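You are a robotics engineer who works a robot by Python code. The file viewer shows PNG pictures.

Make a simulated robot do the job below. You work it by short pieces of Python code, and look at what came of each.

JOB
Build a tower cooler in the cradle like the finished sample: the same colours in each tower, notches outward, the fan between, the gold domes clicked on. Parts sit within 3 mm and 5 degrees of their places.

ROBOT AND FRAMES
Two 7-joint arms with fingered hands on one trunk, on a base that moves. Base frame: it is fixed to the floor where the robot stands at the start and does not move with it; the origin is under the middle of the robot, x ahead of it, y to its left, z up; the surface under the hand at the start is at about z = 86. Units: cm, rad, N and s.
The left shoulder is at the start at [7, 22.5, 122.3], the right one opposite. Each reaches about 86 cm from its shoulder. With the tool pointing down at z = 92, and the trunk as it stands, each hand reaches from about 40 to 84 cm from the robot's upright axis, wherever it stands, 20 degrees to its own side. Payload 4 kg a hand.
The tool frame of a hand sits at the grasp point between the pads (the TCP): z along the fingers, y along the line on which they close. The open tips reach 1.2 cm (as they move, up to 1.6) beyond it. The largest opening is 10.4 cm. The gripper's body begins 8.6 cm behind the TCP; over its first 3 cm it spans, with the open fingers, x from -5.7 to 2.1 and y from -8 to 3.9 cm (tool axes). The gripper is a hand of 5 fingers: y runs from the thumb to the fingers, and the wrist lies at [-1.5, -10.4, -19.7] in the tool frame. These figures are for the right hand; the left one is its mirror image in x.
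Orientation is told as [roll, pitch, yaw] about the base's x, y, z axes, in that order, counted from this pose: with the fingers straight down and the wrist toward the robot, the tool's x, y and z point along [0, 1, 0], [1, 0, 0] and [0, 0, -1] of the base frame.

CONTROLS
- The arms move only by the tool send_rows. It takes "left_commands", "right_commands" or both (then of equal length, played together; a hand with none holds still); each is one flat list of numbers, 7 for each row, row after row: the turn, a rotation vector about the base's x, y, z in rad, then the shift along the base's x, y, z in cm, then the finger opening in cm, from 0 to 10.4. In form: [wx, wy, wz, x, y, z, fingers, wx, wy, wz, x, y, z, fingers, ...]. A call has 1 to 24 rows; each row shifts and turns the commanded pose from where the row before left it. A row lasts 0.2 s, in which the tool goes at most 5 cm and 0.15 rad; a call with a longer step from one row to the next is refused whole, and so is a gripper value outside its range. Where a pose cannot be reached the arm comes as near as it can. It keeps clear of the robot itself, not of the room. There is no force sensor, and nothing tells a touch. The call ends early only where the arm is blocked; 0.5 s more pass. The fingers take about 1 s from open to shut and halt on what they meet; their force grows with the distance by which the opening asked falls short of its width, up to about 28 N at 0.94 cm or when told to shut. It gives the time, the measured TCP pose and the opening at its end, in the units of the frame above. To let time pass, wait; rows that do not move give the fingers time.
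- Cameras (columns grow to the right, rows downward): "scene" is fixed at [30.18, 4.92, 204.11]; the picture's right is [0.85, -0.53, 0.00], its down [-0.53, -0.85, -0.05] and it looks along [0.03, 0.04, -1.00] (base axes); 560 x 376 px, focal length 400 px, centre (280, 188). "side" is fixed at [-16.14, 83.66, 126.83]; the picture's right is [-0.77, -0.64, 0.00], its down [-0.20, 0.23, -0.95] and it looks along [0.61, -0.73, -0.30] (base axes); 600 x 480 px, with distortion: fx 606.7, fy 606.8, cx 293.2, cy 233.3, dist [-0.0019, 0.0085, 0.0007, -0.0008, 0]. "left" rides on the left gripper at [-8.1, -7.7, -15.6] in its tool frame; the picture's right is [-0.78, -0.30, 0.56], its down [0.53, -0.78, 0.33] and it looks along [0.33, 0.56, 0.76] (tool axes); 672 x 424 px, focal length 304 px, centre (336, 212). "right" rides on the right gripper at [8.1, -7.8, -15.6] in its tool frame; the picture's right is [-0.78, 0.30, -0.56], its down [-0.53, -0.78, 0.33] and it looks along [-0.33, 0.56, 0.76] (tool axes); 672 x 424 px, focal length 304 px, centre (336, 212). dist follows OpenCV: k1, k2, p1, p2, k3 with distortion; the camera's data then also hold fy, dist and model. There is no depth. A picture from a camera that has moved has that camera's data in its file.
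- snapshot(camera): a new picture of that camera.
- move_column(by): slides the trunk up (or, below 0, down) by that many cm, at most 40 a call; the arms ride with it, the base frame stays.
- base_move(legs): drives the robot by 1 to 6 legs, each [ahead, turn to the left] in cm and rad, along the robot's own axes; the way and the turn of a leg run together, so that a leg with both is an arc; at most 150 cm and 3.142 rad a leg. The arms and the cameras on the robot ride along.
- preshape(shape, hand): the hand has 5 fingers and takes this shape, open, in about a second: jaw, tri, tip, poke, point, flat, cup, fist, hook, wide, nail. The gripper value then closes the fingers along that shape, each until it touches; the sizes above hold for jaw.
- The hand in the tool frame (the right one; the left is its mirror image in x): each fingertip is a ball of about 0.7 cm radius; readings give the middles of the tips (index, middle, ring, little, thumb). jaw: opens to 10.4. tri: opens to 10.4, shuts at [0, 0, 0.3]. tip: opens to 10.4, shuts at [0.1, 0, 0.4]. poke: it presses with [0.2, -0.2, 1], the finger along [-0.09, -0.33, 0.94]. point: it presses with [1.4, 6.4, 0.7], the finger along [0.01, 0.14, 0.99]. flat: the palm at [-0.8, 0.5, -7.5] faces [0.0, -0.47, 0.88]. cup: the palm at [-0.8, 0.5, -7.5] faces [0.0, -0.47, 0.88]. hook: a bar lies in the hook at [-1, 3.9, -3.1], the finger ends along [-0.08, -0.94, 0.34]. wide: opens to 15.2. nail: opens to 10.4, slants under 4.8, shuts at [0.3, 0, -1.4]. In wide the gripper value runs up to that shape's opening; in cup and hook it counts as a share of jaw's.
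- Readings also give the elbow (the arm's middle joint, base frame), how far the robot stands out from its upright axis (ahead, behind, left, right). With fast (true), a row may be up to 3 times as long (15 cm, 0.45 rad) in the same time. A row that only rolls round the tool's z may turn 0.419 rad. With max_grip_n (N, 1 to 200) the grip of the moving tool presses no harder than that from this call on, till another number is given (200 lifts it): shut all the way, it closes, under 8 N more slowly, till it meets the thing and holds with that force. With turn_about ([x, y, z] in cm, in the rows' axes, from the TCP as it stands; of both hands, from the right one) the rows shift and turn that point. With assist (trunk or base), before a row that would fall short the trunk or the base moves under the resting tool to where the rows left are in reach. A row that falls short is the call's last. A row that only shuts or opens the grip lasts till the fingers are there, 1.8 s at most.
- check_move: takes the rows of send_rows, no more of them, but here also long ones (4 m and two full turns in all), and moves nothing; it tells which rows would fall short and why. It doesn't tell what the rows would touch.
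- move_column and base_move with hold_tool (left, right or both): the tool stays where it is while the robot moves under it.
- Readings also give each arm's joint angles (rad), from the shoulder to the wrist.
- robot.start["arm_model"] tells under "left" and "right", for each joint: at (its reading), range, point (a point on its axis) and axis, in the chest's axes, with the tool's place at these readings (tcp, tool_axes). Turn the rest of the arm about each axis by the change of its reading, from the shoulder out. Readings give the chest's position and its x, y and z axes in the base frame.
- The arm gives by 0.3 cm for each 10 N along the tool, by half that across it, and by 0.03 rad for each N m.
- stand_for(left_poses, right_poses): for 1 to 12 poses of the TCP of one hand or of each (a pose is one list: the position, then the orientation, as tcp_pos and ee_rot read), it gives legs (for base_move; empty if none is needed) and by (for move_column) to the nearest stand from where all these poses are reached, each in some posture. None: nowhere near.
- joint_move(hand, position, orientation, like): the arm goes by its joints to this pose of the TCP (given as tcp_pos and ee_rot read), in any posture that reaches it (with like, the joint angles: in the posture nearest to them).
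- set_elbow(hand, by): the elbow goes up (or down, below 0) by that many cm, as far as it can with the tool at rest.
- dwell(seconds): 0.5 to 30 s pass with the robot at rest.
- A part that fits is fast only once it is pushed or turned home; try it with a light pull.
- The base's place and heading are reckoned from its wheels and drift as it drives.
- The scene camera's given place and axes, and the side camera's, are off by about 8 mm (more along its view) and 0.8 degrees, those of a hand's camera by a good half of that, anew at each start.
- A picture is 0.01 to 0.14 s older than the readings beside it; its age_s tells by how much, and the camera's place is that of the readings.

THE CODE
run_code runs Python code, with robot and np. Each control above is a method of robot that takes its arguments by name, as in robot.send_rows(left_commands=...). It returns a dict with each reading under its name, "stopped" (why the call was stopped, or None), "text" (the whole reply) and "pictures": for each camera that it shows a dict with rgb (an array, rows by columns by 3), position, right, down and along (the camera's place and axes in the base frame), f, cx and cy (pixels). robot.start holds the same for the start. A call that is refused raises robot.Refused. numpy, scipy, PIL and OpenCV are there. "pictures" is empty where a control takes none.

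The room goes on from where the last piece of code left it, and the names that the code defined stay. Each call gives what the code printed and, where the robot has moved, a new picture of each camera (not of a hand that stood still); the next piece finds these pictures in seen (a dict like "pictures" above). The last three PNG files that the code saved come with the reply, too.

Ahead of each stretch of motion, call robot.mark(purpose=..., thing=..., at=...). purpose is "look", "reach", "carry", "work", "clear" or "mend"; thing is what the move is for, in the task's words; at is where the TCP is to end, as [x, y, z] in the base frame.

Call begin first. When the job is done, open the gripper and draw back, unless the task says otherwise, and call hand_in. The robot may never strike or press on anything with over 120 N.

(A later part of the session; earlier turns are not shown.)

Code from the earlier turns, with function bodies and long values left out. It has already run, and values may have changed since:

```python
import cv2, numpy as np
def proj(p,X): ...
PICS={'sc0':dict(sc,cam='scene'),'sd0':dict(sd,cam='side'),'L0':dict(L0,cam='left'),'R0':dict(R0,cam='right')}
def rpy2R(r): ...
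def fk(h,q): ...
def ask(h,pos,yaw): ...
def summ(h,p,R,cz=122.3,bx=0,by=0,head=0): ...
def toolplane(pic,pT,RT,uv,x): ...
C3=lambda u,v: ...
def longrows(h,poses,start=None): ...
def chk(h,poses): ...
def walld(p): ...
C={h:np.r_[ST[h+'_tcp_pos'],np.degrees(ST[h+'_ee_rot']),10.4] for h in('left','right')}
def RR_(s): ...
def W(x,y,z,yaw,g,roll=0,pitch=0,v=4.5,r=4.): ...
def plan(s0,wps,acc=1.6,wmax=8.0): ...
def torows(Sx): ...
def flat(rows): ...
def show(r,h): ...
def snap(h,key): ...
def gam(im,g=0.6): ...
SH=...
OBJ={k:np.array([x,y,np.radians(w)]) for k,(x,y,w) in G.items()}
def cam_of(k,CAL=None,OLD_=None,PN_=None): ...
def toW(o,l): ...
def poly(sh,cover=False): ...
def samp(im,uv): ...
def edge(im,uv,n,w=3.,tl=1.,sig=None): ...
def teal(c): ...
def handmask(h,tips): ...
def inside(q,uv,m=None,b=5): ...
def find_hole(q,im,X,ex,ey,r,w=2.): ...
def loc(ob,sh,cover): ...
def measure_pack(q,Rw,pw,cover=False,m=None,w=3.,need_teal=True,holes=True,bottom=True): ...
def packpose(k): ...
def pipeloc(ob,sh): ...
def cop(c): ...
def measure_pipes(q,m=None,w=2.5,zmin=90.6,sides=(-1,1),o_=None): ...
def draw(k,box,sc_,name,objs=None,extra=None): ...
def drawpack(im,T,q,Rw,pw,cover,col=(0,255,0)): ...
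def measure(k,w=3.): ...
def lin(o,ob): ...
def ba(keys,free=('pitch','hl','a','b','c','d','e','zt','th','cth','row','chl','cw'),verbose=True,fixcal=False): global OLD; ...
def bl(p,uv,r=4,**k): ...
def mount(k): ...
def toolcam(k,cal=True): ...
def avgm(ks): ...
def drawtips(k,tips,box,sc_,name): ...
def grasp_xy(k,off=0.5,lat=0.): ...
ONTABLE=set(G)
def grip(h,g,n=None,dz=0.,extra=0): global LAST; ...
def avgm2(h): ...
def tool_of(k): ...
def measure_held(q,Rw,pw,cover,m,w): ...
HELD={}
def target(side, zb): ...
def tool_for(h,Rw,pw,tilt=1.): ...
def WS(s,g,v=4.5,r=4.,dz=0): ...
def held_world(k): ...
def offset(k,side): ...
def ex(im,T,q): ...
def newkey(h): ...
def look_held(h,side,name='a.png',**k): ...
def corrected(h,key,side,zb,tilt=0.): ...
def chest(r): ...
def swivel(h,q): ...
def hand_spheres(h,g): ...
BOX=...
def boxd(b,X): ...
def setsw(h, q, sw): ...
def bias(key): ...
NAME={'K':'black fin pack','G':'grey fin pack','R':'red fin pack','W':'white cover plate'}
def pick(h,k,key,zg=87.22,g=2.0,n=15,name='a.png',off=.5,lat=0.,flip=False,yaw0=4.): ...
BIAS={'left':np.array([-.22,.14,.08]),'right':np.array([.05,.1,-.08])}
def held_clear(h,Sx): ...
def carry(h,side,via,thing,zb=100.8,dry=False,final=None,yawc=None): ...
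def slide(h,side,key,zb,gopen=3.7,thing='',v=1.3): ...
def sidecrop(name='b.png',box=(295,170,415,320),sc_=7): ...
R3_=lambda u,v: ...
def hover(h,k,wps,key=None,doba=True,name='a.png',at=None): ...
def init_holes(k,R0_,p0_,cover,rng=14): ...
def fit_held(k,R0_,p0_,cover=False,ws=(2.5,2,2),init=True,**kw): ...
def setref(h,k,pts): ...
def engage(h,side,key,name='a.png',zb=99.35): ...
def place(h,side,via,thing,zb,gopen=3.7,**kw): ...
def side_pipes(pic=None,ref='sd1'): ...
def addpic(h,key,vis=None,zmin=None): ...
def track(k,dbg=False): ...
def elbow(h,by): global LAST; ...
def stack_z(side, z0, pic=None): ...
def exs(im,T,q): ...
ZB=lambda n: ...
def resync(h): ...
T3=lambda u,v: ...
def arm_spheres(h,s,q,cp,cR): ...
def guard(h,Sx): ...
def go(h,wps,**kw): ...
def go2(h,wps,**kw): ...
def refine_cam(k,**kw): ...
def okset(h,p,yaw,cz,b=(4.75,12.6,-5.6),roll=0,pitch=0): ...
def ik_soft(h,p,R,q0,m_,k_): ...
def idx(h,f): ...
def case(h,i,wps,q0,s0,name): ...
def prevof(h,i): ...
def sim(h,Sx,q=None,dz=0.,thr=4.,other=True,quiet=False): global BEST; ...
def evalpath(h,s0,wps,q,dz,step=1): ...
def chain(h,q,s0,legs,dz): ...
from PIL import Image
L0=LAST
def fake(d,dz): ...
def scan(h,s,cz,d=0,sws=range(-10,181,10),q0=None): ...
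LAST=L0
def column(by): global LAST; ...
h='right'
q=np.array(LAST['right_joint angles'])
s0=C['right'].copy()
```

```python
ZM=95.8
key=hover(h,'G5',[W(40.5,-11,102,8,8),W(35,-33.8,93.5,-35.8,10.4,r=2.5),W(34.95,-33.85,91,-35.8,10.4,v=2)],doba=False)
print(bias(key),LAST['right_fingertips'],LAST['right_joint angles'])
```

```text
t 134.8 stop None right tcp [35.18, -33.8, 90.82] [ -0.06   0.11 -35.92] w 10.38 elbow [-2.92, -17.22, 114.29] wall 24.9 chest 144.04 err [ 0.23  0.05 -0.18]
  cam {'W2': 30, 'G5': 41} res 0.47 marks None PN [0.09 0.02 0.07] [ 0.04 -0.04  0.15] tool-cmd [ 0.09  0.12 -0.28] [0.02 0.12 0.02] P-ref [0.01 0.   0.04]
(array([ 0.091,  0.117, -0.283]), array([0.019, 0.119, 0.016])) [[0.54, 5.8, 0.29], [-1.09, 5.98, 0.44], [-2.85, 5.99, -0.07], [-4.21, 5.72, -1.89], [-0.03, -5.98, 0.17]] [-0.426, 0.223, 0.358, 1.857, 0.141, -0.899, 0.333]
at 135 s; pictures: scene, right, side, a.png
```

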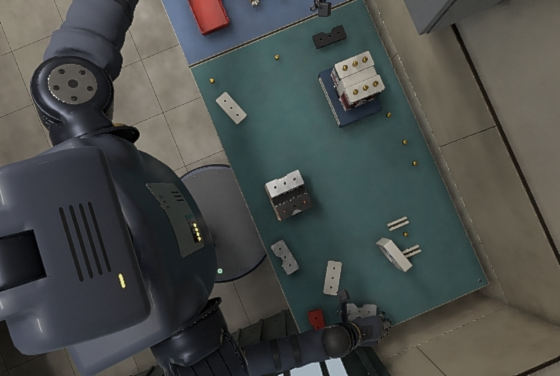

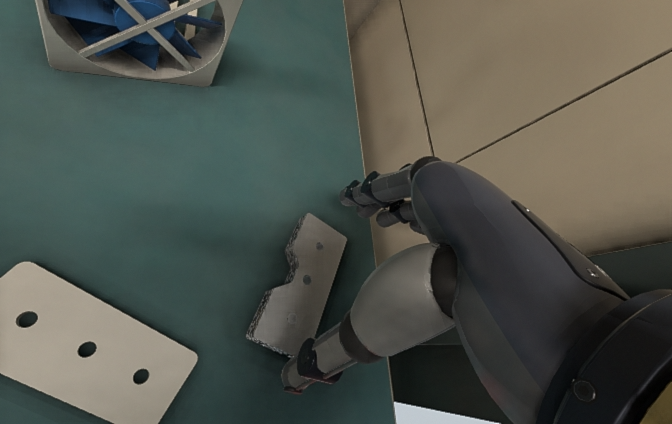

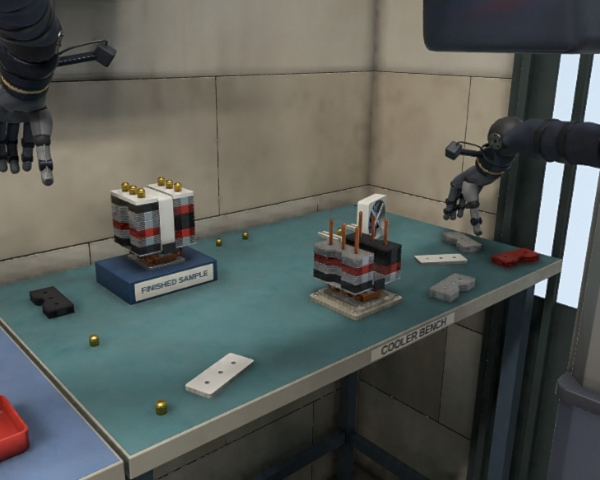

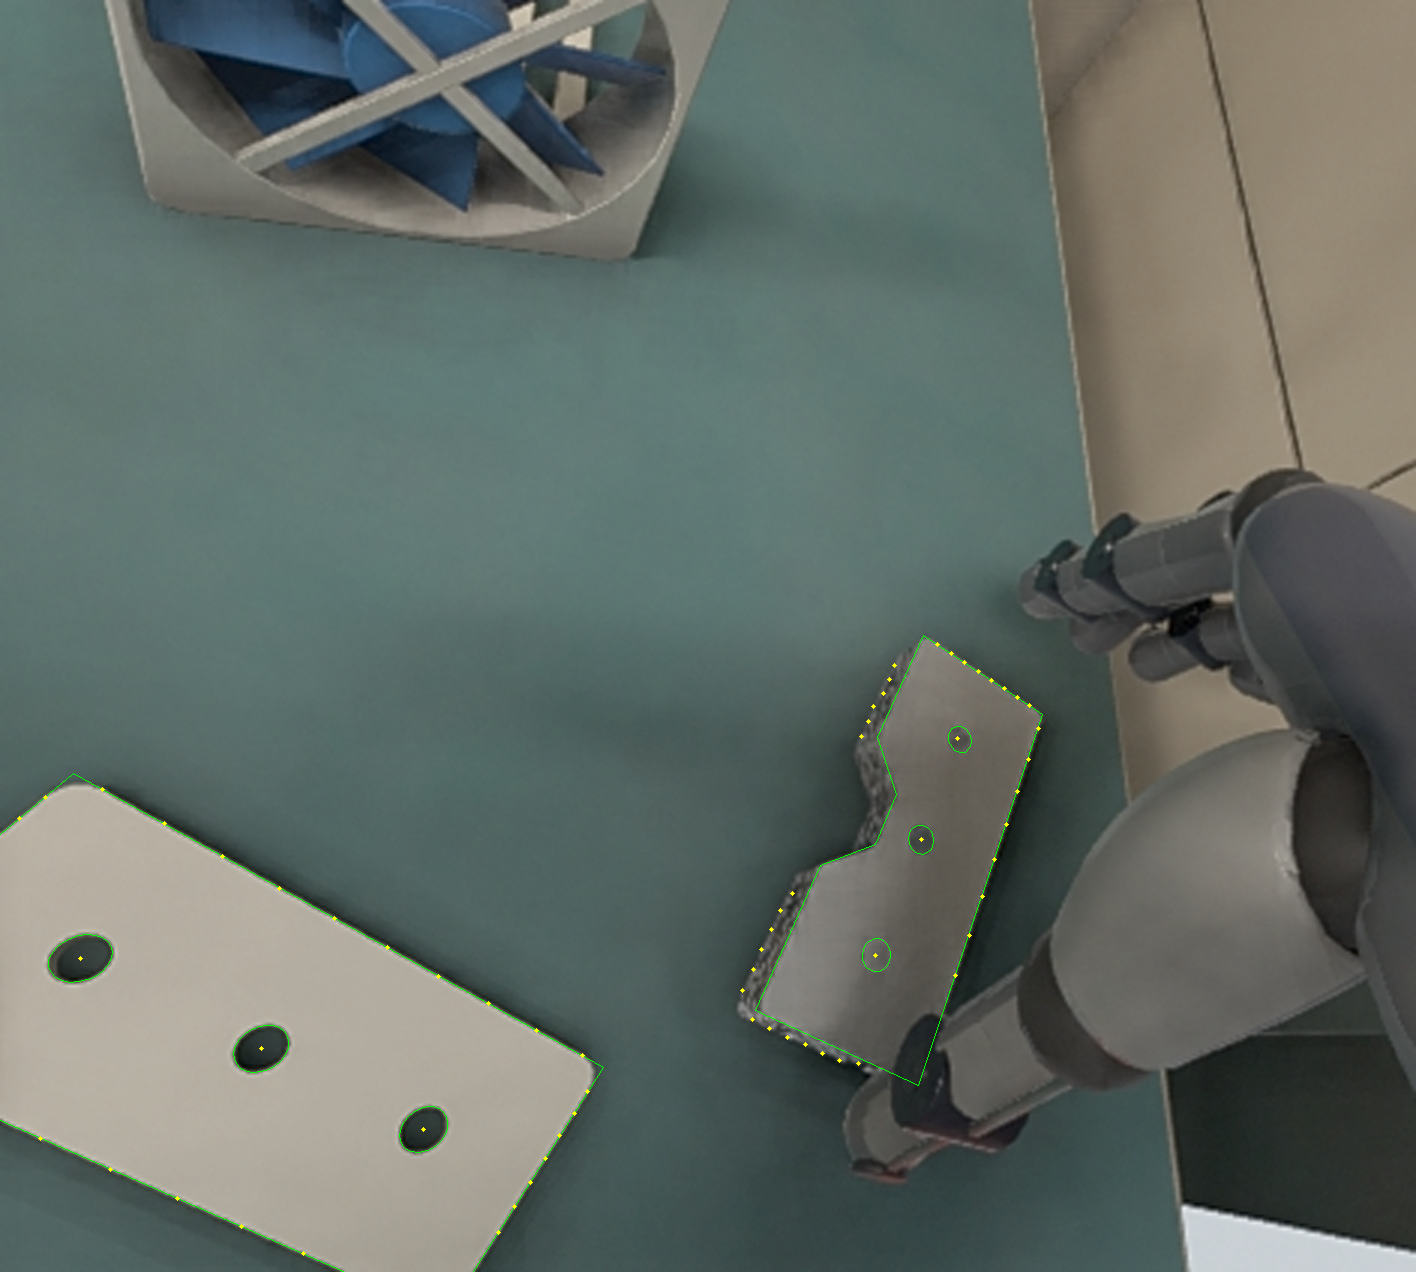

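```python
def pick_ends(h,k,key,zg=87.2,g=8.5,n=15,name='a.png',tx=.1,ty=-.08):
    b,br=bias(key);o=OBJ[k];yw=np.degrees(o[2])+90;yw=C[h][5]+(yw-C[h][5]+90)%180-90;R_=rpy2R(np.radians([0,0,yw]))
    xy=o[:2]-(R_@[tx*(1 if h=='right' else -1),ty,0])[:2];s=np.r_[xy-b[:2],zg-b[2],0,0,yw-br[2]];g0=C[h][6]
    robot.mark(purpose='reach',thing=NAME[k[0]],at=[*map(float,s[:3])])
    r=go2(h,[WS(s,g0,v=3,dz=2.,r=1.),WS(s,g0,v=1.)],tail=g,n=n);print('  tips',r[h+'_fingertips'])
    ONTABLE.discard(k);k2=newkey(h);addpic(h,k2);RT,pT=refine_cam(k2);Rw,pw=packpose(k);print('  expect',RT.T@(pw-pT))
    fit_held(k2,RT.T@Rw,RT.T@(pw-pT),cover=k[0]=='W',sz=.06,st=.8,name=name,init=False,ws=(5,3,2,2),box=(172,130,432,400) if h=='right' else(240,130,500,400));return k2
k2=pick_ends(h,'G5',key,zg=87.15)
```

```text
t 136.8 stop None right tcp [35.09, -33.89, 87.27] [ -0.17   0.17 -35.81] w 9.33 elbow [-1.95, -16.88, 113.3] wall 25.4 chest 144.04 err [ 0.15  0.15 -0.16]
  tips [[0.6, 5.4, 0.48], [-1.05, 5.29, 0.42], [-2.69, 4.92, -0.03], [-4.31, 5.03, -1.61], [-0.08, -5.55, 0.28]]
  cam {'W2': 23} res 0.21 marks None PN [ 0.02  0.02 -0.01] [-0.13  0.09  0.1 ] tool-cmd [ 0.08  0.22 -0.15] [-0.02  0.17  0.07] P-ref [0.   0.   0.04]
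  expect [ 0.026 -0.005  1.381]
  held: n 70 holes 3 res 0.62 pos [-0.028 -0.031  1.371] rot change [ 0.33 -1.2  -0.22] up [ 0.019  0.003 -1.   ] u [-1.     0.003 -0.019] hole dr [np.float64(0.29), np.float64(-0.51), np.float64(-0.54)]
at 137 s; pictures: scene, right, side, a.png
```

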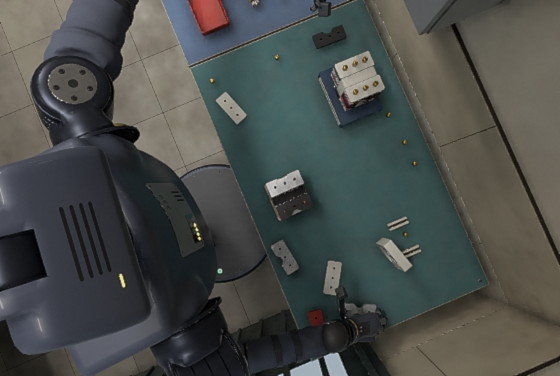

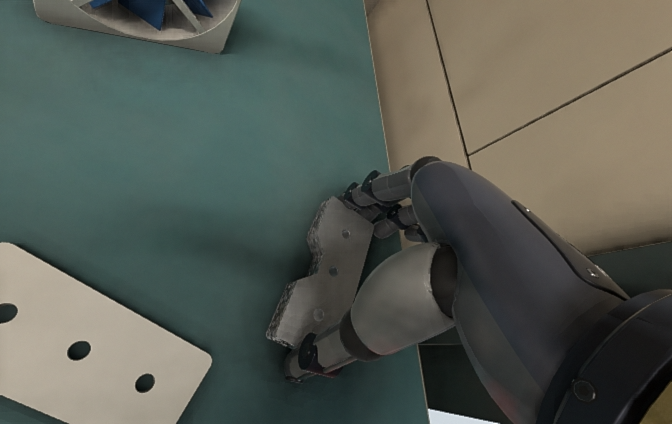

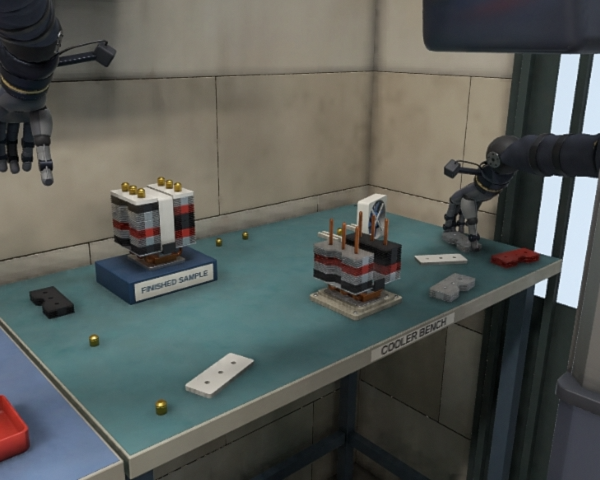

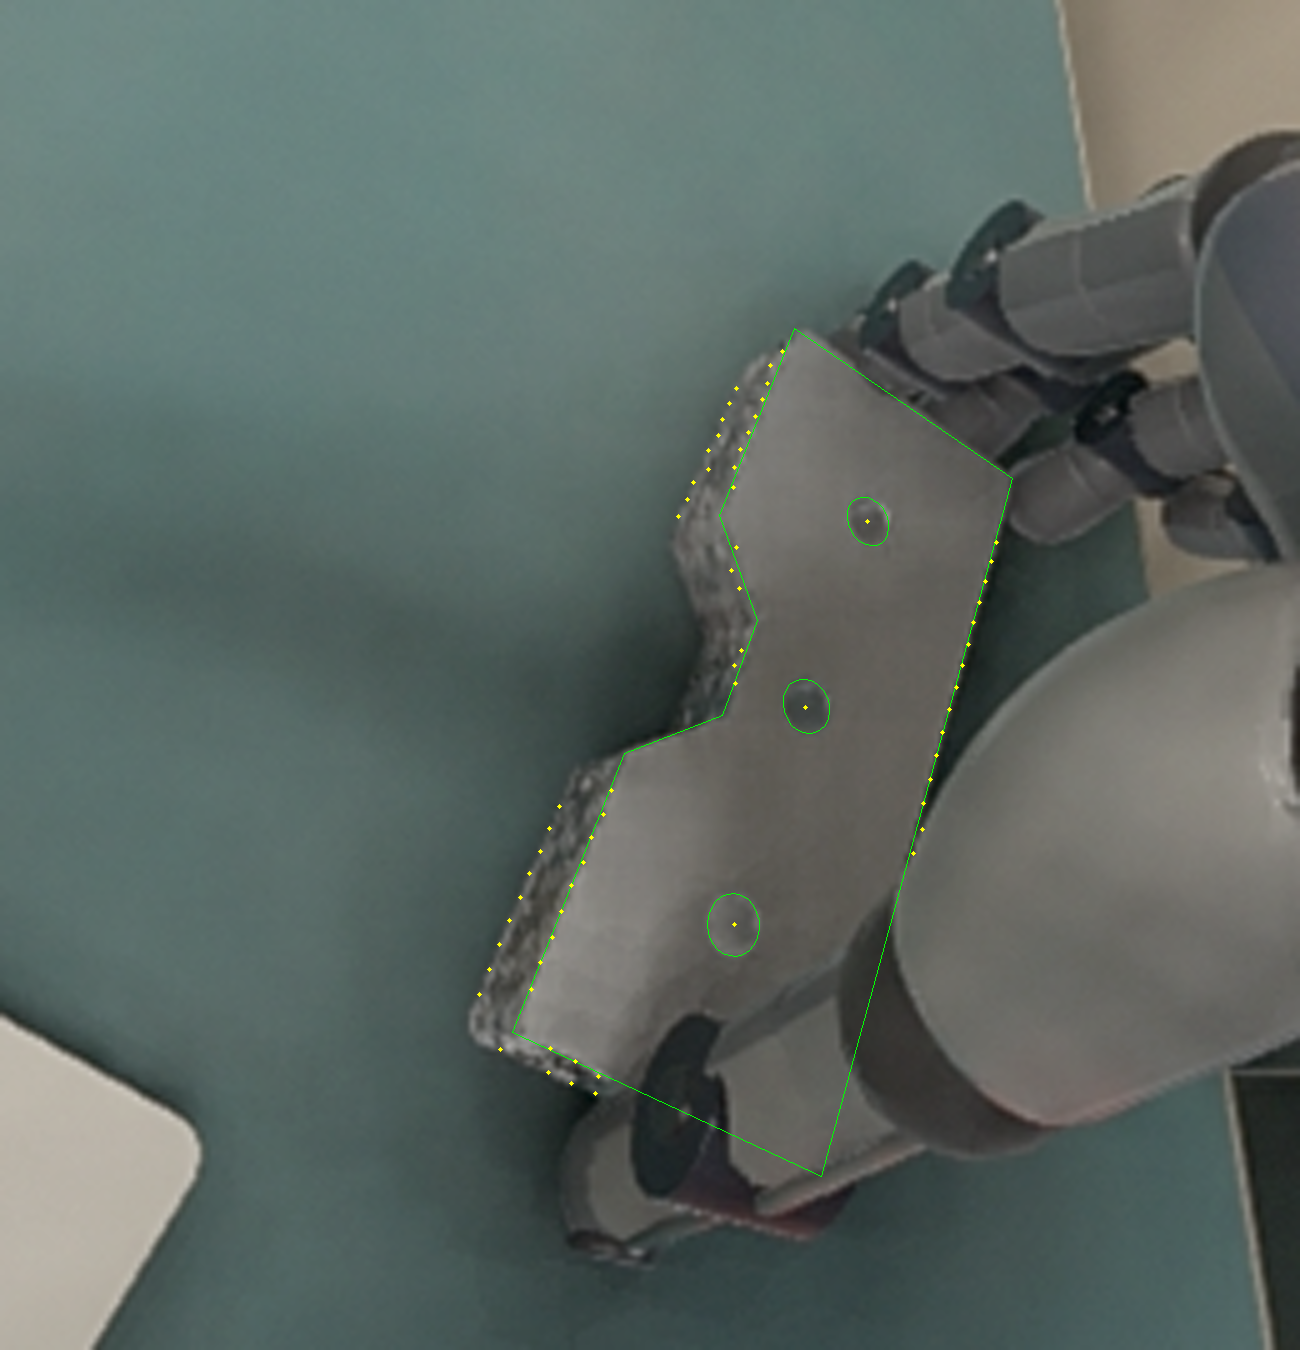

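```python
print(BIAS)
Rw,pw=packpose('G5');RT,pT=tool_of(k2);HELD[h]=(RT.T@Rw,HELD[h][1],False)
g=C[h][6]
def carry2(h,side,via,thing,zb=100.8,dry=False,final=None,up=1.2):
    Rt,pt=target(side,zb);s=tool_for(h,Rt,pt,tilt=0);s[:3]-=BIAS[h];g=C[h][6]
    ref=via[-1][0][5];s[5]=ref+(s[5]-ref+180)%360-180
    wps=list(via)+[WS(s,g,dz=up,r=1.0,v=3.5),WS(s,g,v=.6)]
    for w in wps:w[0][6]=g
    Sx=plan(C[h],wps);sim(h,Sx);held_clear(h,Sx);print('  ',evalpath(h,C[h],wps,LAST[h+'_joint angles'],0)[1],s.round(2))
    if dry:return
    robot.mark(purpose='carry',thing=thing,at=[float(s[0]),float(s[1]),final or 95.])
    return go(h,wps)
for via in([W(35.1,-33.8,92,-35.8,g,v=3,r=3),W(41,-10,103.5,-18,g)],[W(35.1,-33.8,92,-35.8,g,v=3,r=3),W(44,-6,103.3,-12,g,r=6)],[W(35.1,-33.8,92,-35.8,g,v=3,r=3),W(44,-6,103.3,10,g,r=6)]):
    carry2(h,1,via,NAME['G'],dry=True)
```

```text
{'left': array([-0.22,  0.14,  0.08]), 'right': array([ 0.  ,  0.04, -0.06])}
  sim right 16 rows ikerr 0.001 sw -29 elbow [ -2.  -3. 114.] q2 -0.14 near limits {} {'table/hand': (0.8, 1), 'torso/fore': (1.7, 14), 'cooler/hand': (1.6, 16)}
  load clearance {'cooler': (0.6, 16)}
   {'wall': 6.3, 'torso': 1.74, 'j4': 0.2, 'j6': 0.63, 'j2': -0.16, 'obs': 14.23, 'err': 0.0, 'jo': 0.72} [ 36.16   8.75 102.23  -0.     0.    -9.37]
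  sim right 16 rows ikerr 0.001 sw -28 elbow [ -2.  -4. 114.] q2 -0.14 near limits {} {'table/hand': (0.8, 1), 'cooler/hand': (1.6, 16), 'torso/fore': (1.9, 14)}
  load clearance {'cooler': (0.6, 16)}
   {'wall': 6.3, 'torso': 1.97, 'j4': 0.28, 'j6': 0.63, 'j2': -0.16, 'obs': 14.25, 'err': 0.0, 'jo': 0.72} [ 36.16   8.75 102.23  -0.     0.    -9.37]
  sim right 16 rows ikerr 0.000 sw -28 elbow [ -2.  -4. 114.] q2 -0.14 near limits {} {'table/hand': (0.8, 1), 'cooler/hand': (1.6, 16), 'torso/fore': (2.0, 14)}
  load clearance {'cooler': (0.6, 16)}
   {'wall': 6.3, 'torso': 2.07, 'j4': 0.25, 'j6': 0.63, 'j2': -0.15, 'obs': 14.25, 'err': 0.0, 'jo': 0.71} [ 36.16   8.75 102.23  -0.     0.    -9.37]
at 137 s; pictures: none, as the robot has not moved
```

```python
BIAS0={k:v.copy() for k,v in BIAS.items()}
r=carry2(h,1,[W(35.1,-33.8,92,-35.8,g,v=3,r=3),W(43,-6,103.3,-12,g,r=6)],NAME['G'],final=97.)
print(LAST['right_joint angles'],LAST['right_fingertips'])
BX={'right':(172,130,432,400),'left':(240,130,500,400)}
key,(d,e)=look_held(h,1,name='c.png',sz=.1,init=False,ws=(4,2.5,2),box=BX[h])
draw(key,(100,100,472,424),4,'a.png',objs=['P'])
```

```text
sim right 16 rows ikerr 0.001 sw -28 elbow [ -2.  -4. 114.] q2 -0.14 near limits {} {'table/hand': (0.8, 1), 'cooler/hand': (1.6, 16), 'torso/fore': (1.8, 14)}
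  load clearance {'cooler': (0.6, 16)}
   {'wall': 6.3, 'torso': 1.89, 'j4': 0.26, 'j6': 0.64, 'j2': -0.16, 'obs': 14.23, 'err': 0.0, 'jo': 0.72} [ 36.16   8.75 102.23  -0.     0.    -9.37]
 t 140.5 stop None right tcp [36.62, 8.83, 102.0] [ 0.06  0.23 -9.05] w 9.23 elbow [6.35, -12.44, 111.21] wall 31.1 chest 144.03 err [ 0.46  0.08 -0.23]
[-0.129, 0.117, -0.929, 2.152, -0.559, -1.585, 0.864] [[0.6, 5.4, 0.48], [-1.09, 5.39, 0.38], [-2.69, 4.92, -0.03], [-4.31, 4.99, -1.55], [-0.03, -5.16, 0.26]]
  cam {'W2': 12, 'P': 2} res 0.36 marks None PN [ 0.01  0.02 -0.03] [-0.02  0.08 -0.  ] tool-cmd [ 0.4   0.23 -0.34] [-0.07  0.13  0.34] P-ref [ 0.   -0.01  0.02]
  held: n 67 holes 3 res 0.41 pos [0.005 0.125 1.356] rot change [ 0.28 -0.47 -0.24] up [ 0.006  0.003 -1.   ] u [-1.     0.003 -0.006] hole dr [np.float64(0.0), np.float64(-0.01), np.float64(-0.17)]
  need shift [-0.554 -0.203] turn [ 0.4  -0.34 -0.61] bottom z 100.53
at 140 s; pictures: scene, right, side, c.png, a.png
```

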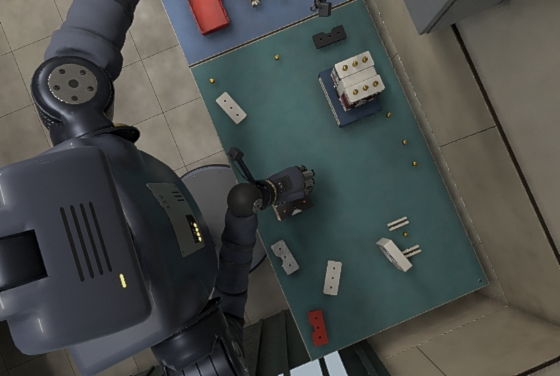

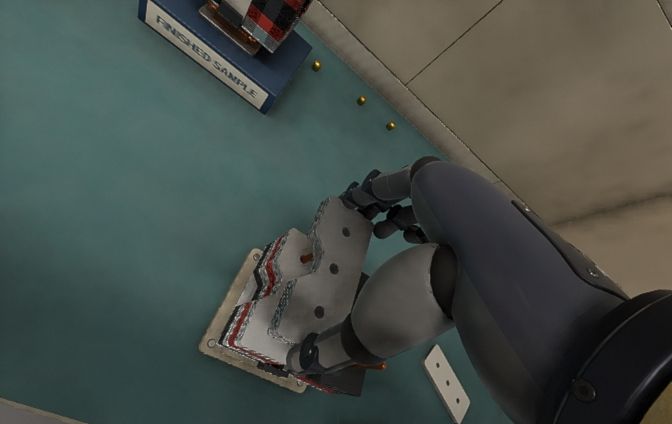

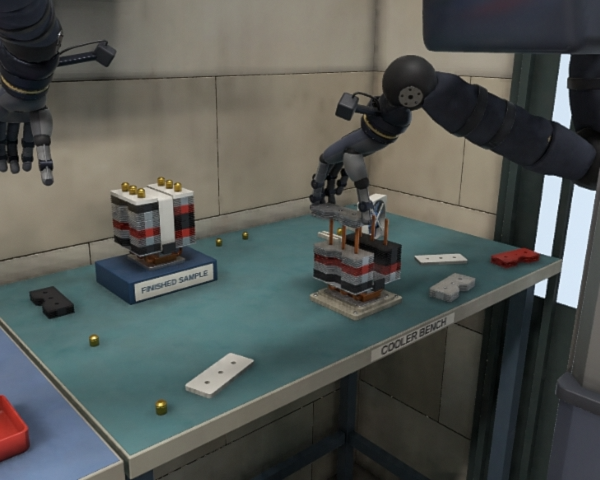

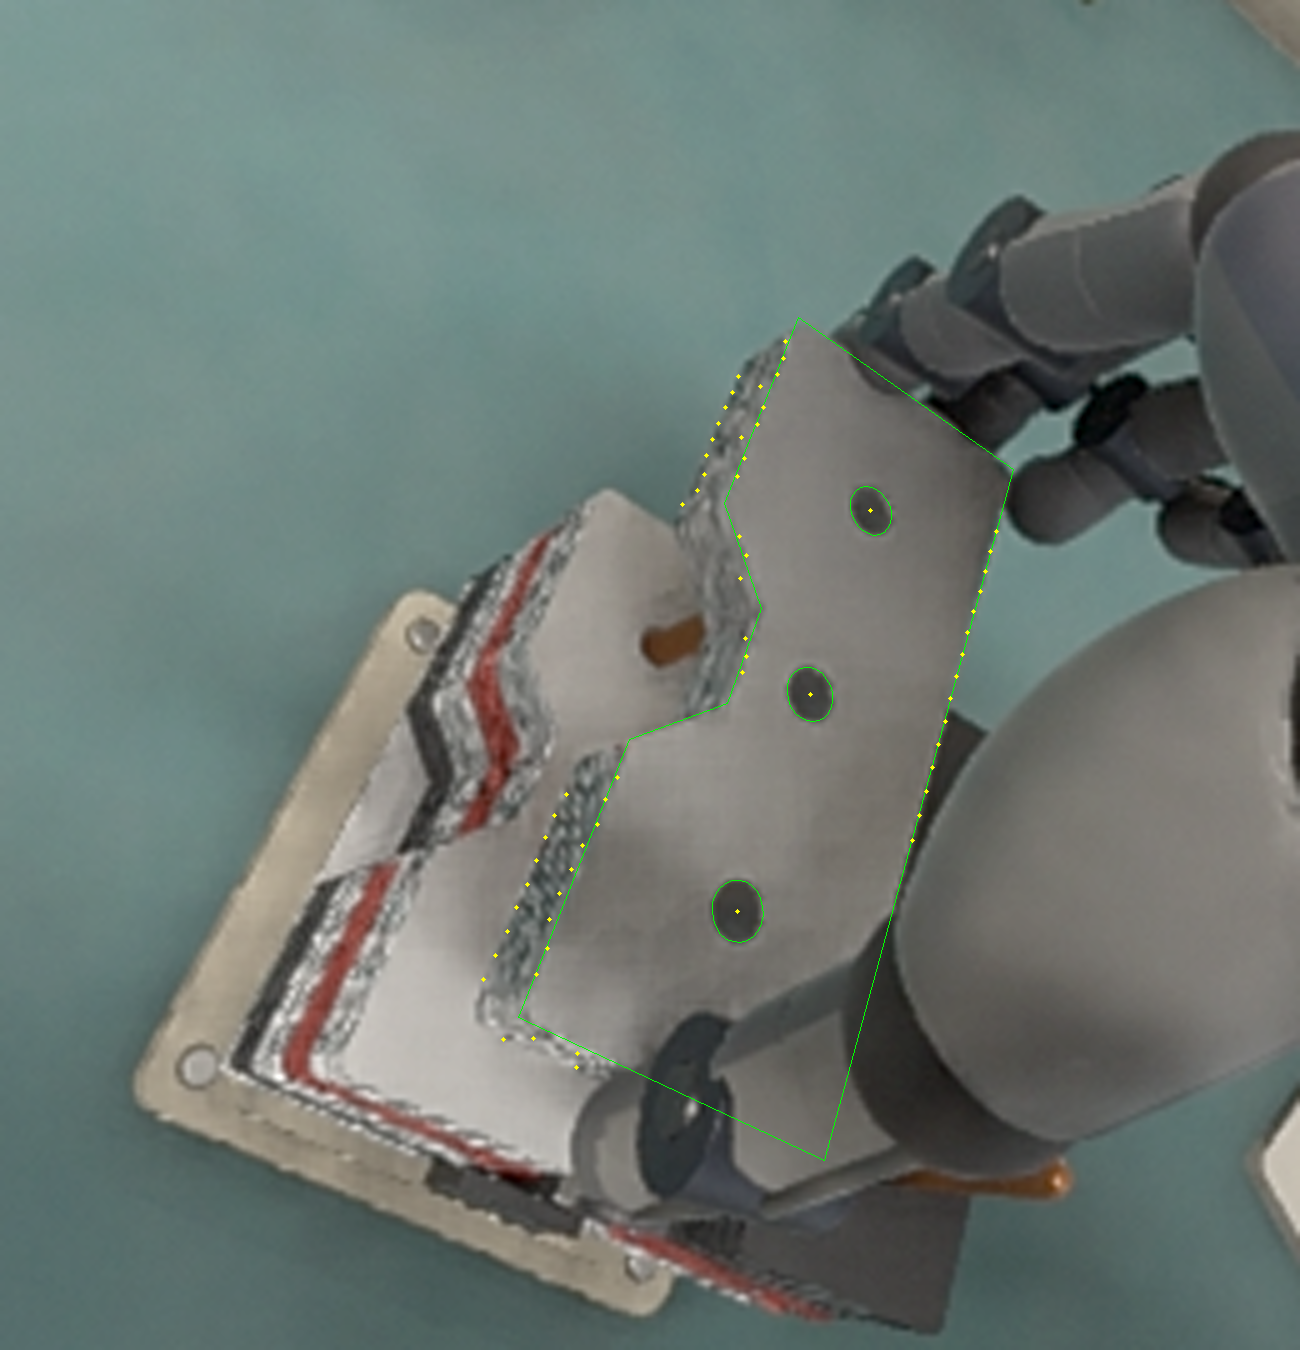

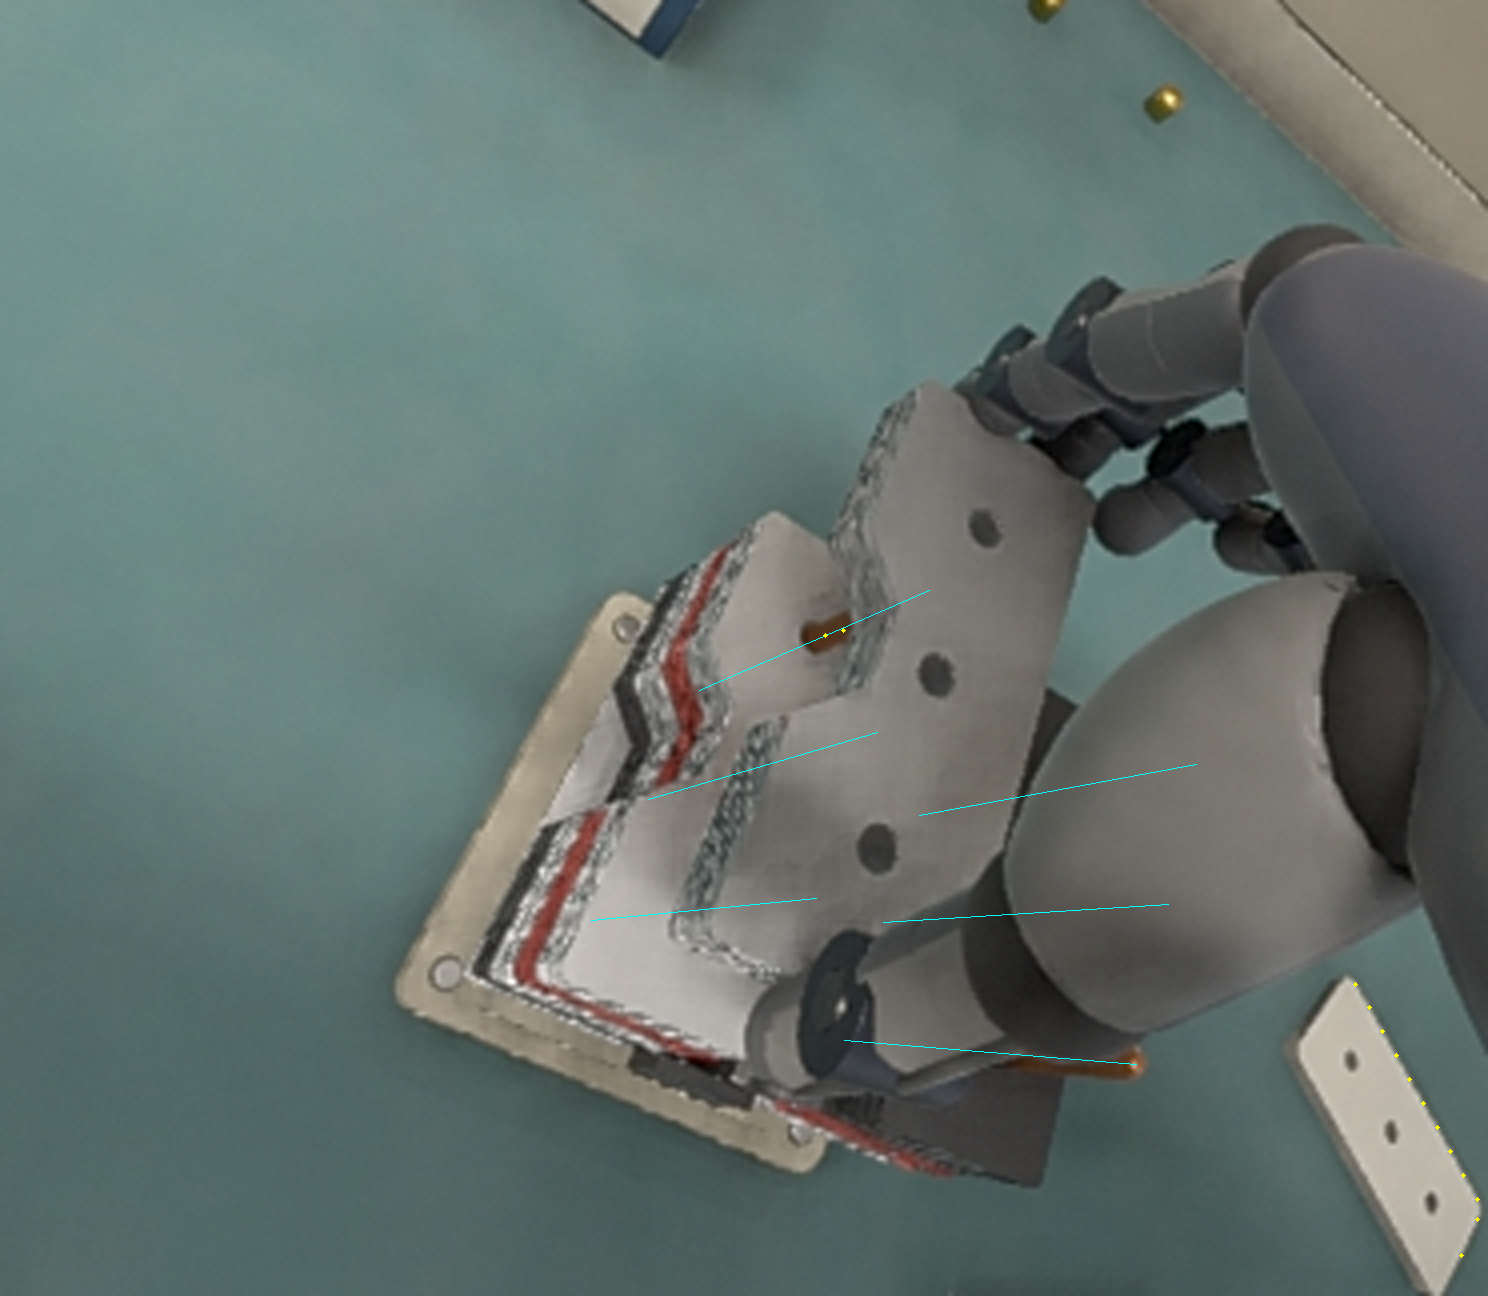

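```python
def overlay(key,nl,nr,box,sc=6,name='a.png',held=True):
    q=cam_of(key);x0,y0,x1,y1=box;im=cv2.resize(gam(q['rgb'][y0:y1,x0:x1],.7),None,fx=sc,fy=sc,interpolation=cv2.INTER_CUBIC)
    T=lambda uv:((np.array(uv)-[x0,y0])*sc).astype(np.int32)
    for side,n in((1,nl),(-1,nr)):
        cv=n==7;Rt,pt=target(side,90.1+1.4*(n-1)+(0 if cv else .05));drawpack(im,T,q,Rt,pt,cv,col=(0,255,0))
        for i in(-1,0,1):
            X=toW(OBJ['P'],[side*SH['row'],i*SH['pitch'],99.82])[0];uv=proj(q,X)[0];rad=.28*q['f']/((X-q['position'])@q['along'])*sc
            cv2.circle(im,tuple(int(v) for v in T(uv)),int(rad),(0,255,255),1)
    Image.fromarray(im).save(name)
overlay(key,4,4,(190,215,400,405),7)
kk=newkey(h);snap(h,kk);print(PICS[kk]['position']-PICS[key]['position'])
```

```text
[0. 0. 0.]
at 140 s; pictures: a.png
```

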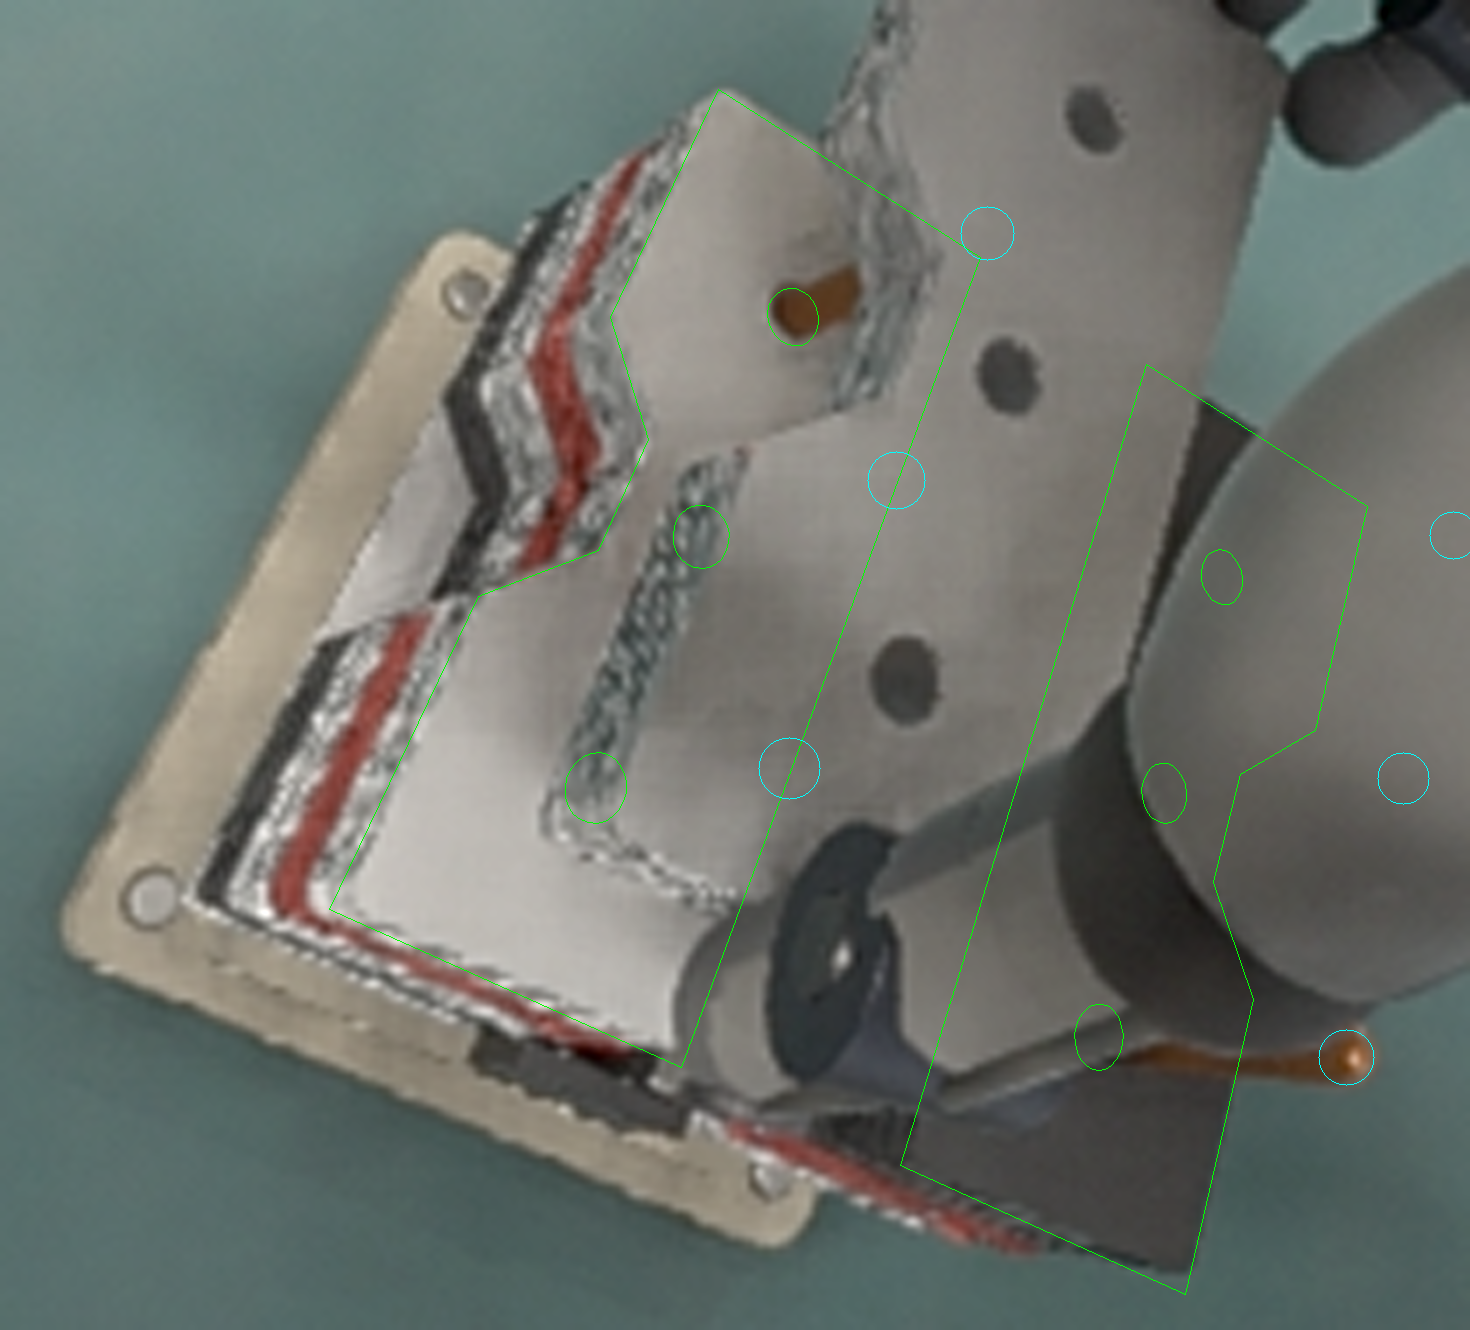

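```python
s=corrected(h,key,1,100.45);g=C[h][6]
go(h,[WS(s,g,v=.5)],acc=.6)
key,(d,e)=look_held(h,1,name=None,sz=.1,init=False,ws=(3,2))
overlay(key,4,4,(190,215,400,405),7);sidecrop()
```

```text
t 141.3 stop None right tcp [35.86, 8.65, 101.93] [  0.     0.23 -10.03] w 9.23 elbow [5.55, -12.55, 111.18] wall 30.8 chest 144.03 err [ 0.25  0.11 -0.22]
  cam {'W2': 14, 'P': 2, 'G4': 6} res 0.39 marks None PN [-0.   -0.   -0.03] [ 0.01  0.01 -0.02] tool-cmd [ 0.36  0.14 -0.25] [-0.08  0.22 -0.08] P-ref [0.02 0.01 0.02]
  held: n 71 holes 3 res 0.35 pos [-0.003  0.129  1.363] rot change [-0.04 -0.13 -0.01] up [ 0.008  0.002 -1.   ] u [-1.     0.004 -0.008] hole dr [np.float64(0.02), np.float64(-0.02), np.float64(-0.16)]
  need shift [0.052 0.105] turn [ 0.54 -0.42  0.41] bottom z 100.53
at 141 s; pictures: scene, right, side, a.png, b.png
```

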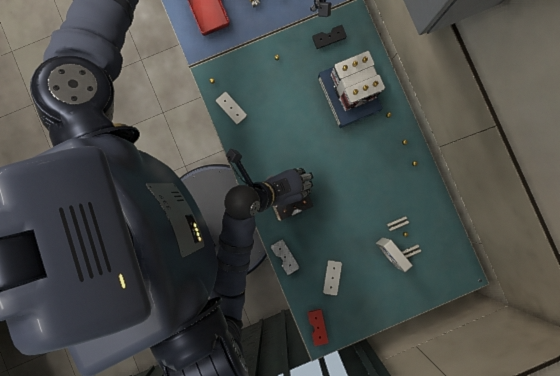

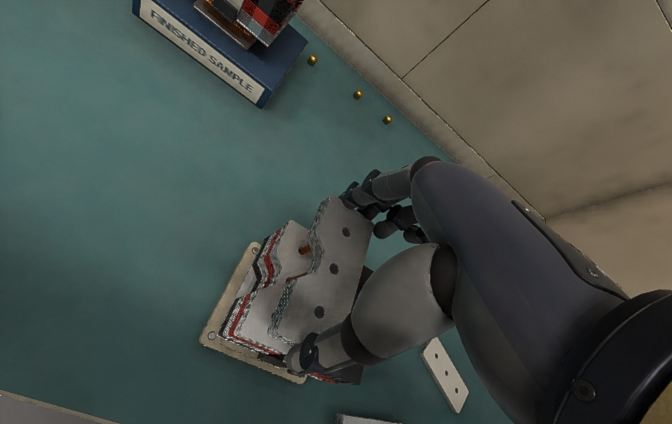

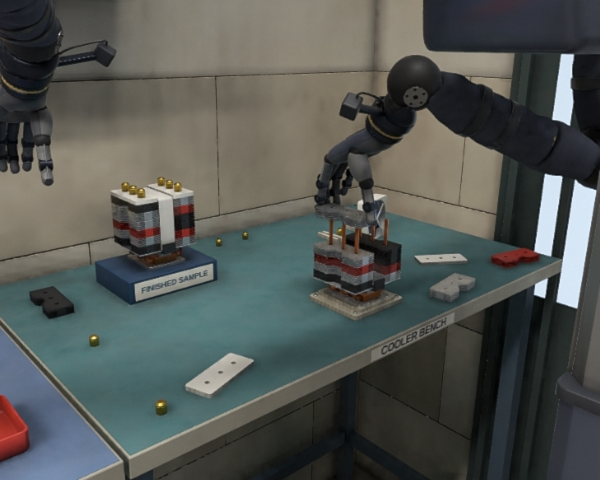

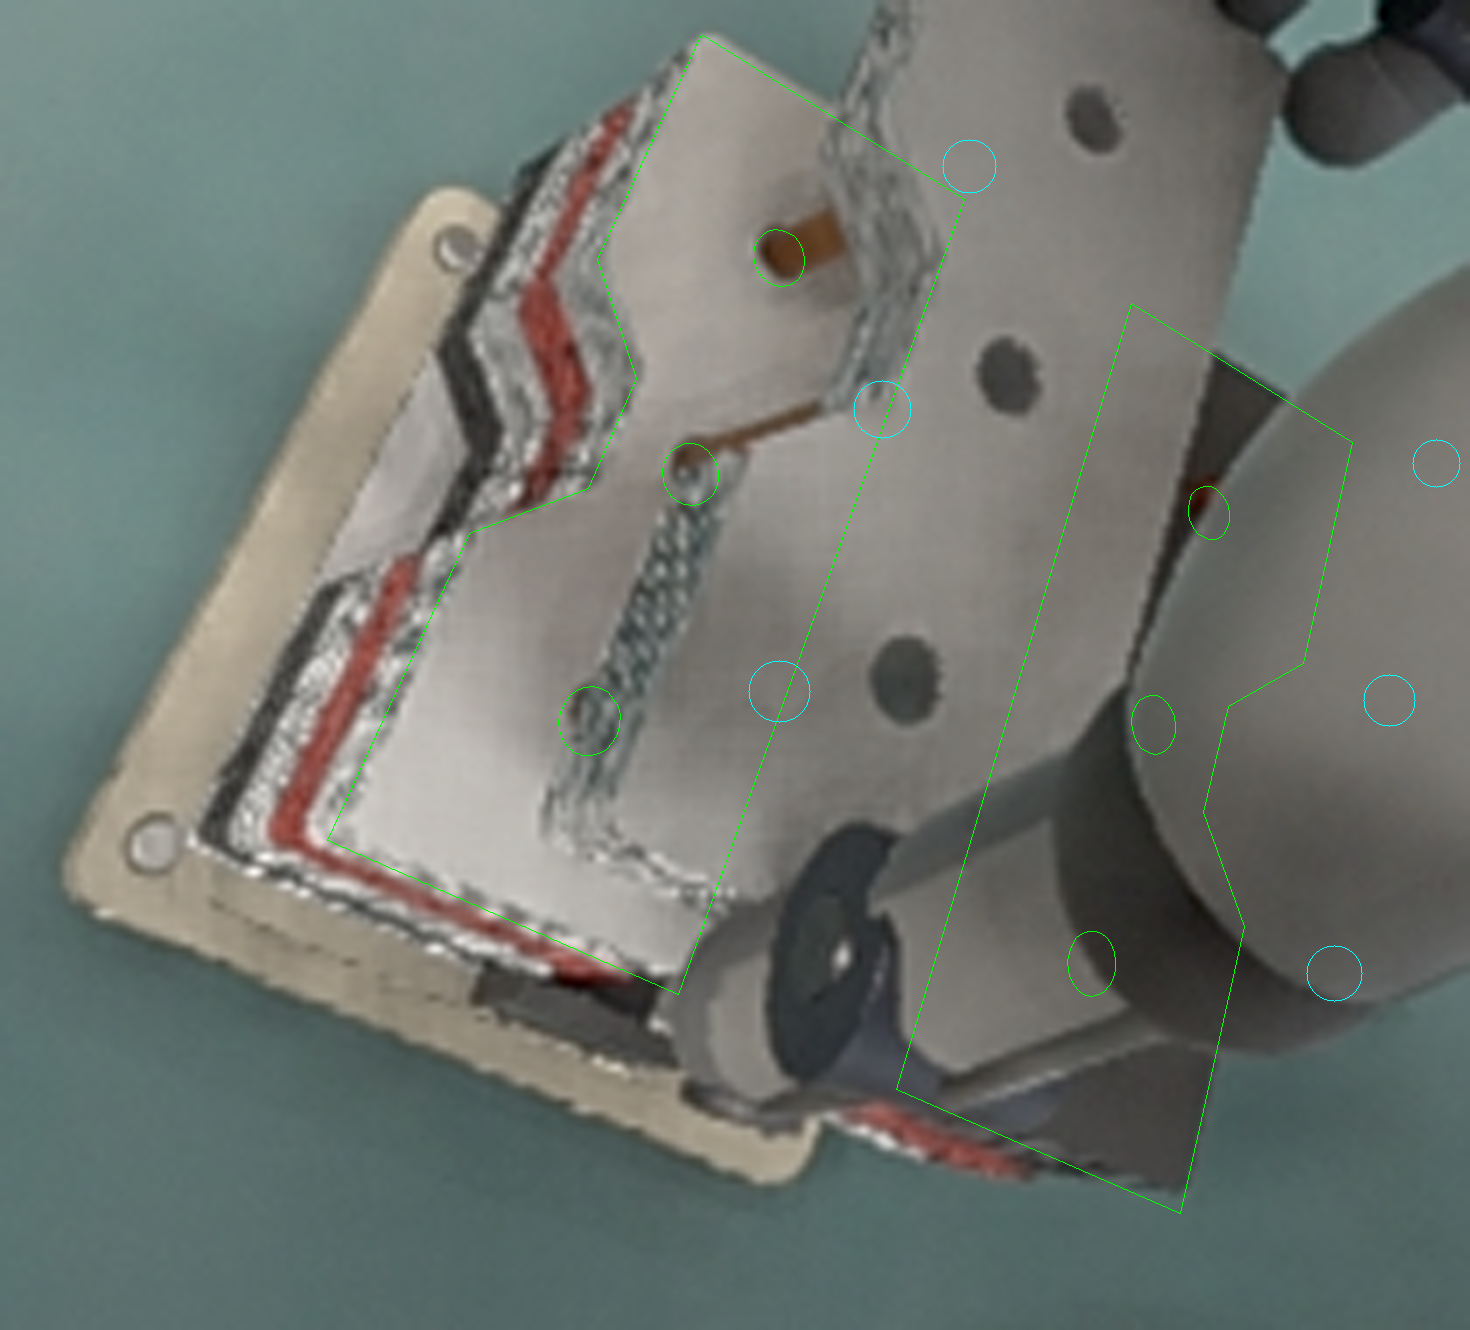

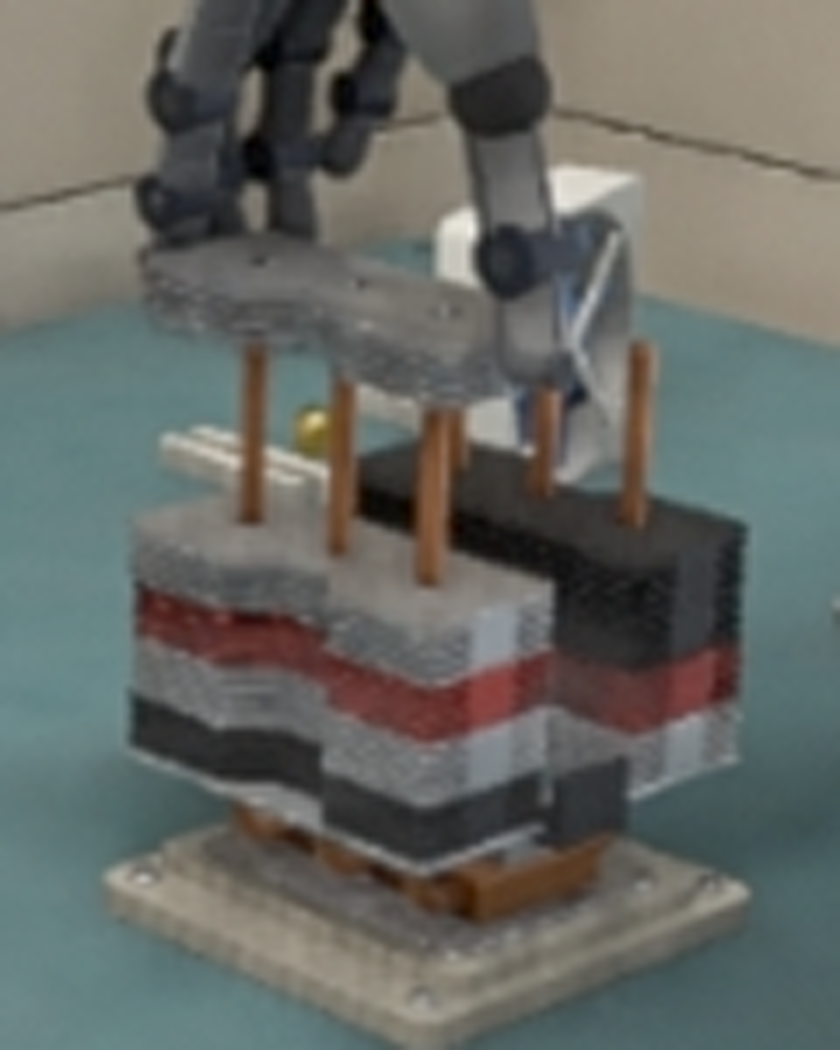

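```python
def engage2(h,side,key,zb=99.35,dxy=(0,0),name='a.png'):
    s=corrected(h,key,side,zb);s[:2]+=dxy;g=C[h][6];z0=held_world(key)[1][2]
    go(h,[WS(s,g,v=.6,dz=min(100.45,z0-.05)-zb,r=.1),WS(s,g,v=.45)],acc=.6)
    k2,(d,e)=look_held(h,side,name=name,ws=(3,2),sz=.2,st=3,init=False,box=BX[h]);z=held_world(k2)[1][2]
    ok=z<zb+.3 and np.degrees(np.linalg.norm(e[:2]))<4 and np.linalg.norm(d[:2])<.25
    print('  engaged',ok);return k2,ok
key,ok=engage2(h,1,key,dxy=(.03,0))
if ok: slide(h,1,key,ZB(5),gopen=10.4,thing=NAME['G'])
sidecrop()
```

```text
t 142.6 stop None right tcp [35.86, 8.48, 100.75] [-0.11  0.29 -9.51] w 9.26 elbow [5.33, -12.81, 111.42] wall 30.5 chest 143.9 err [ 0.17 -0.17 -0.22]
  cam {'W2': 16} res 0.25 marks None PN [0.01 0.   0.01] [ 0.01  0.01 -0.02] tool-cmd [ 0.23 -0.09 -0.21] [-0.05  0.17 -0.06] P-ref [-0.   -0.    0.05]
  held: n 67 holes 3 res 0.43 pos [-0.016  0.183  1.399] rot change [-0.46  0.29 -0.28] up [ 0.003 -0.006 -1.   ] u [-1.     0.008 -0.003] hole dr [np.float64(-0.07), np.float64(-0.08), np.float64(-0.14)]
  need shift [0.024 0.244] turn [ 0.3   0.14 -0.27] bottom z 99.35
  engaged True
 t 144.2 stop None right tcp [35.84, 8.76, 97.3] [-0.11  0.29 -9.51] w 9.25 elbow [4.84, -13.75, 111.55] wall 29.5 chest 143.89 err [ 0.15  0.11 -0.13]
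 t 146.0 stop None right tcp [35.7, 8.79, 97.23] [-0.11  0.29 -9.51] w 9.92 elbow [4.84, -13.75, 111.55] wall 29.5 chest 143.89 err [ 0.01  0.14 -0.2 ]
  tips [[0.56, 5.83, 0.33], [-1.12, 5.93, 0.39], [-2.84, 6.0, 0.02], [-4.34, 5.76, -1.99], [0.07, -5.98, 0.16]]
at 146 s; pictures: scene, right, side, a.png, b.png
```

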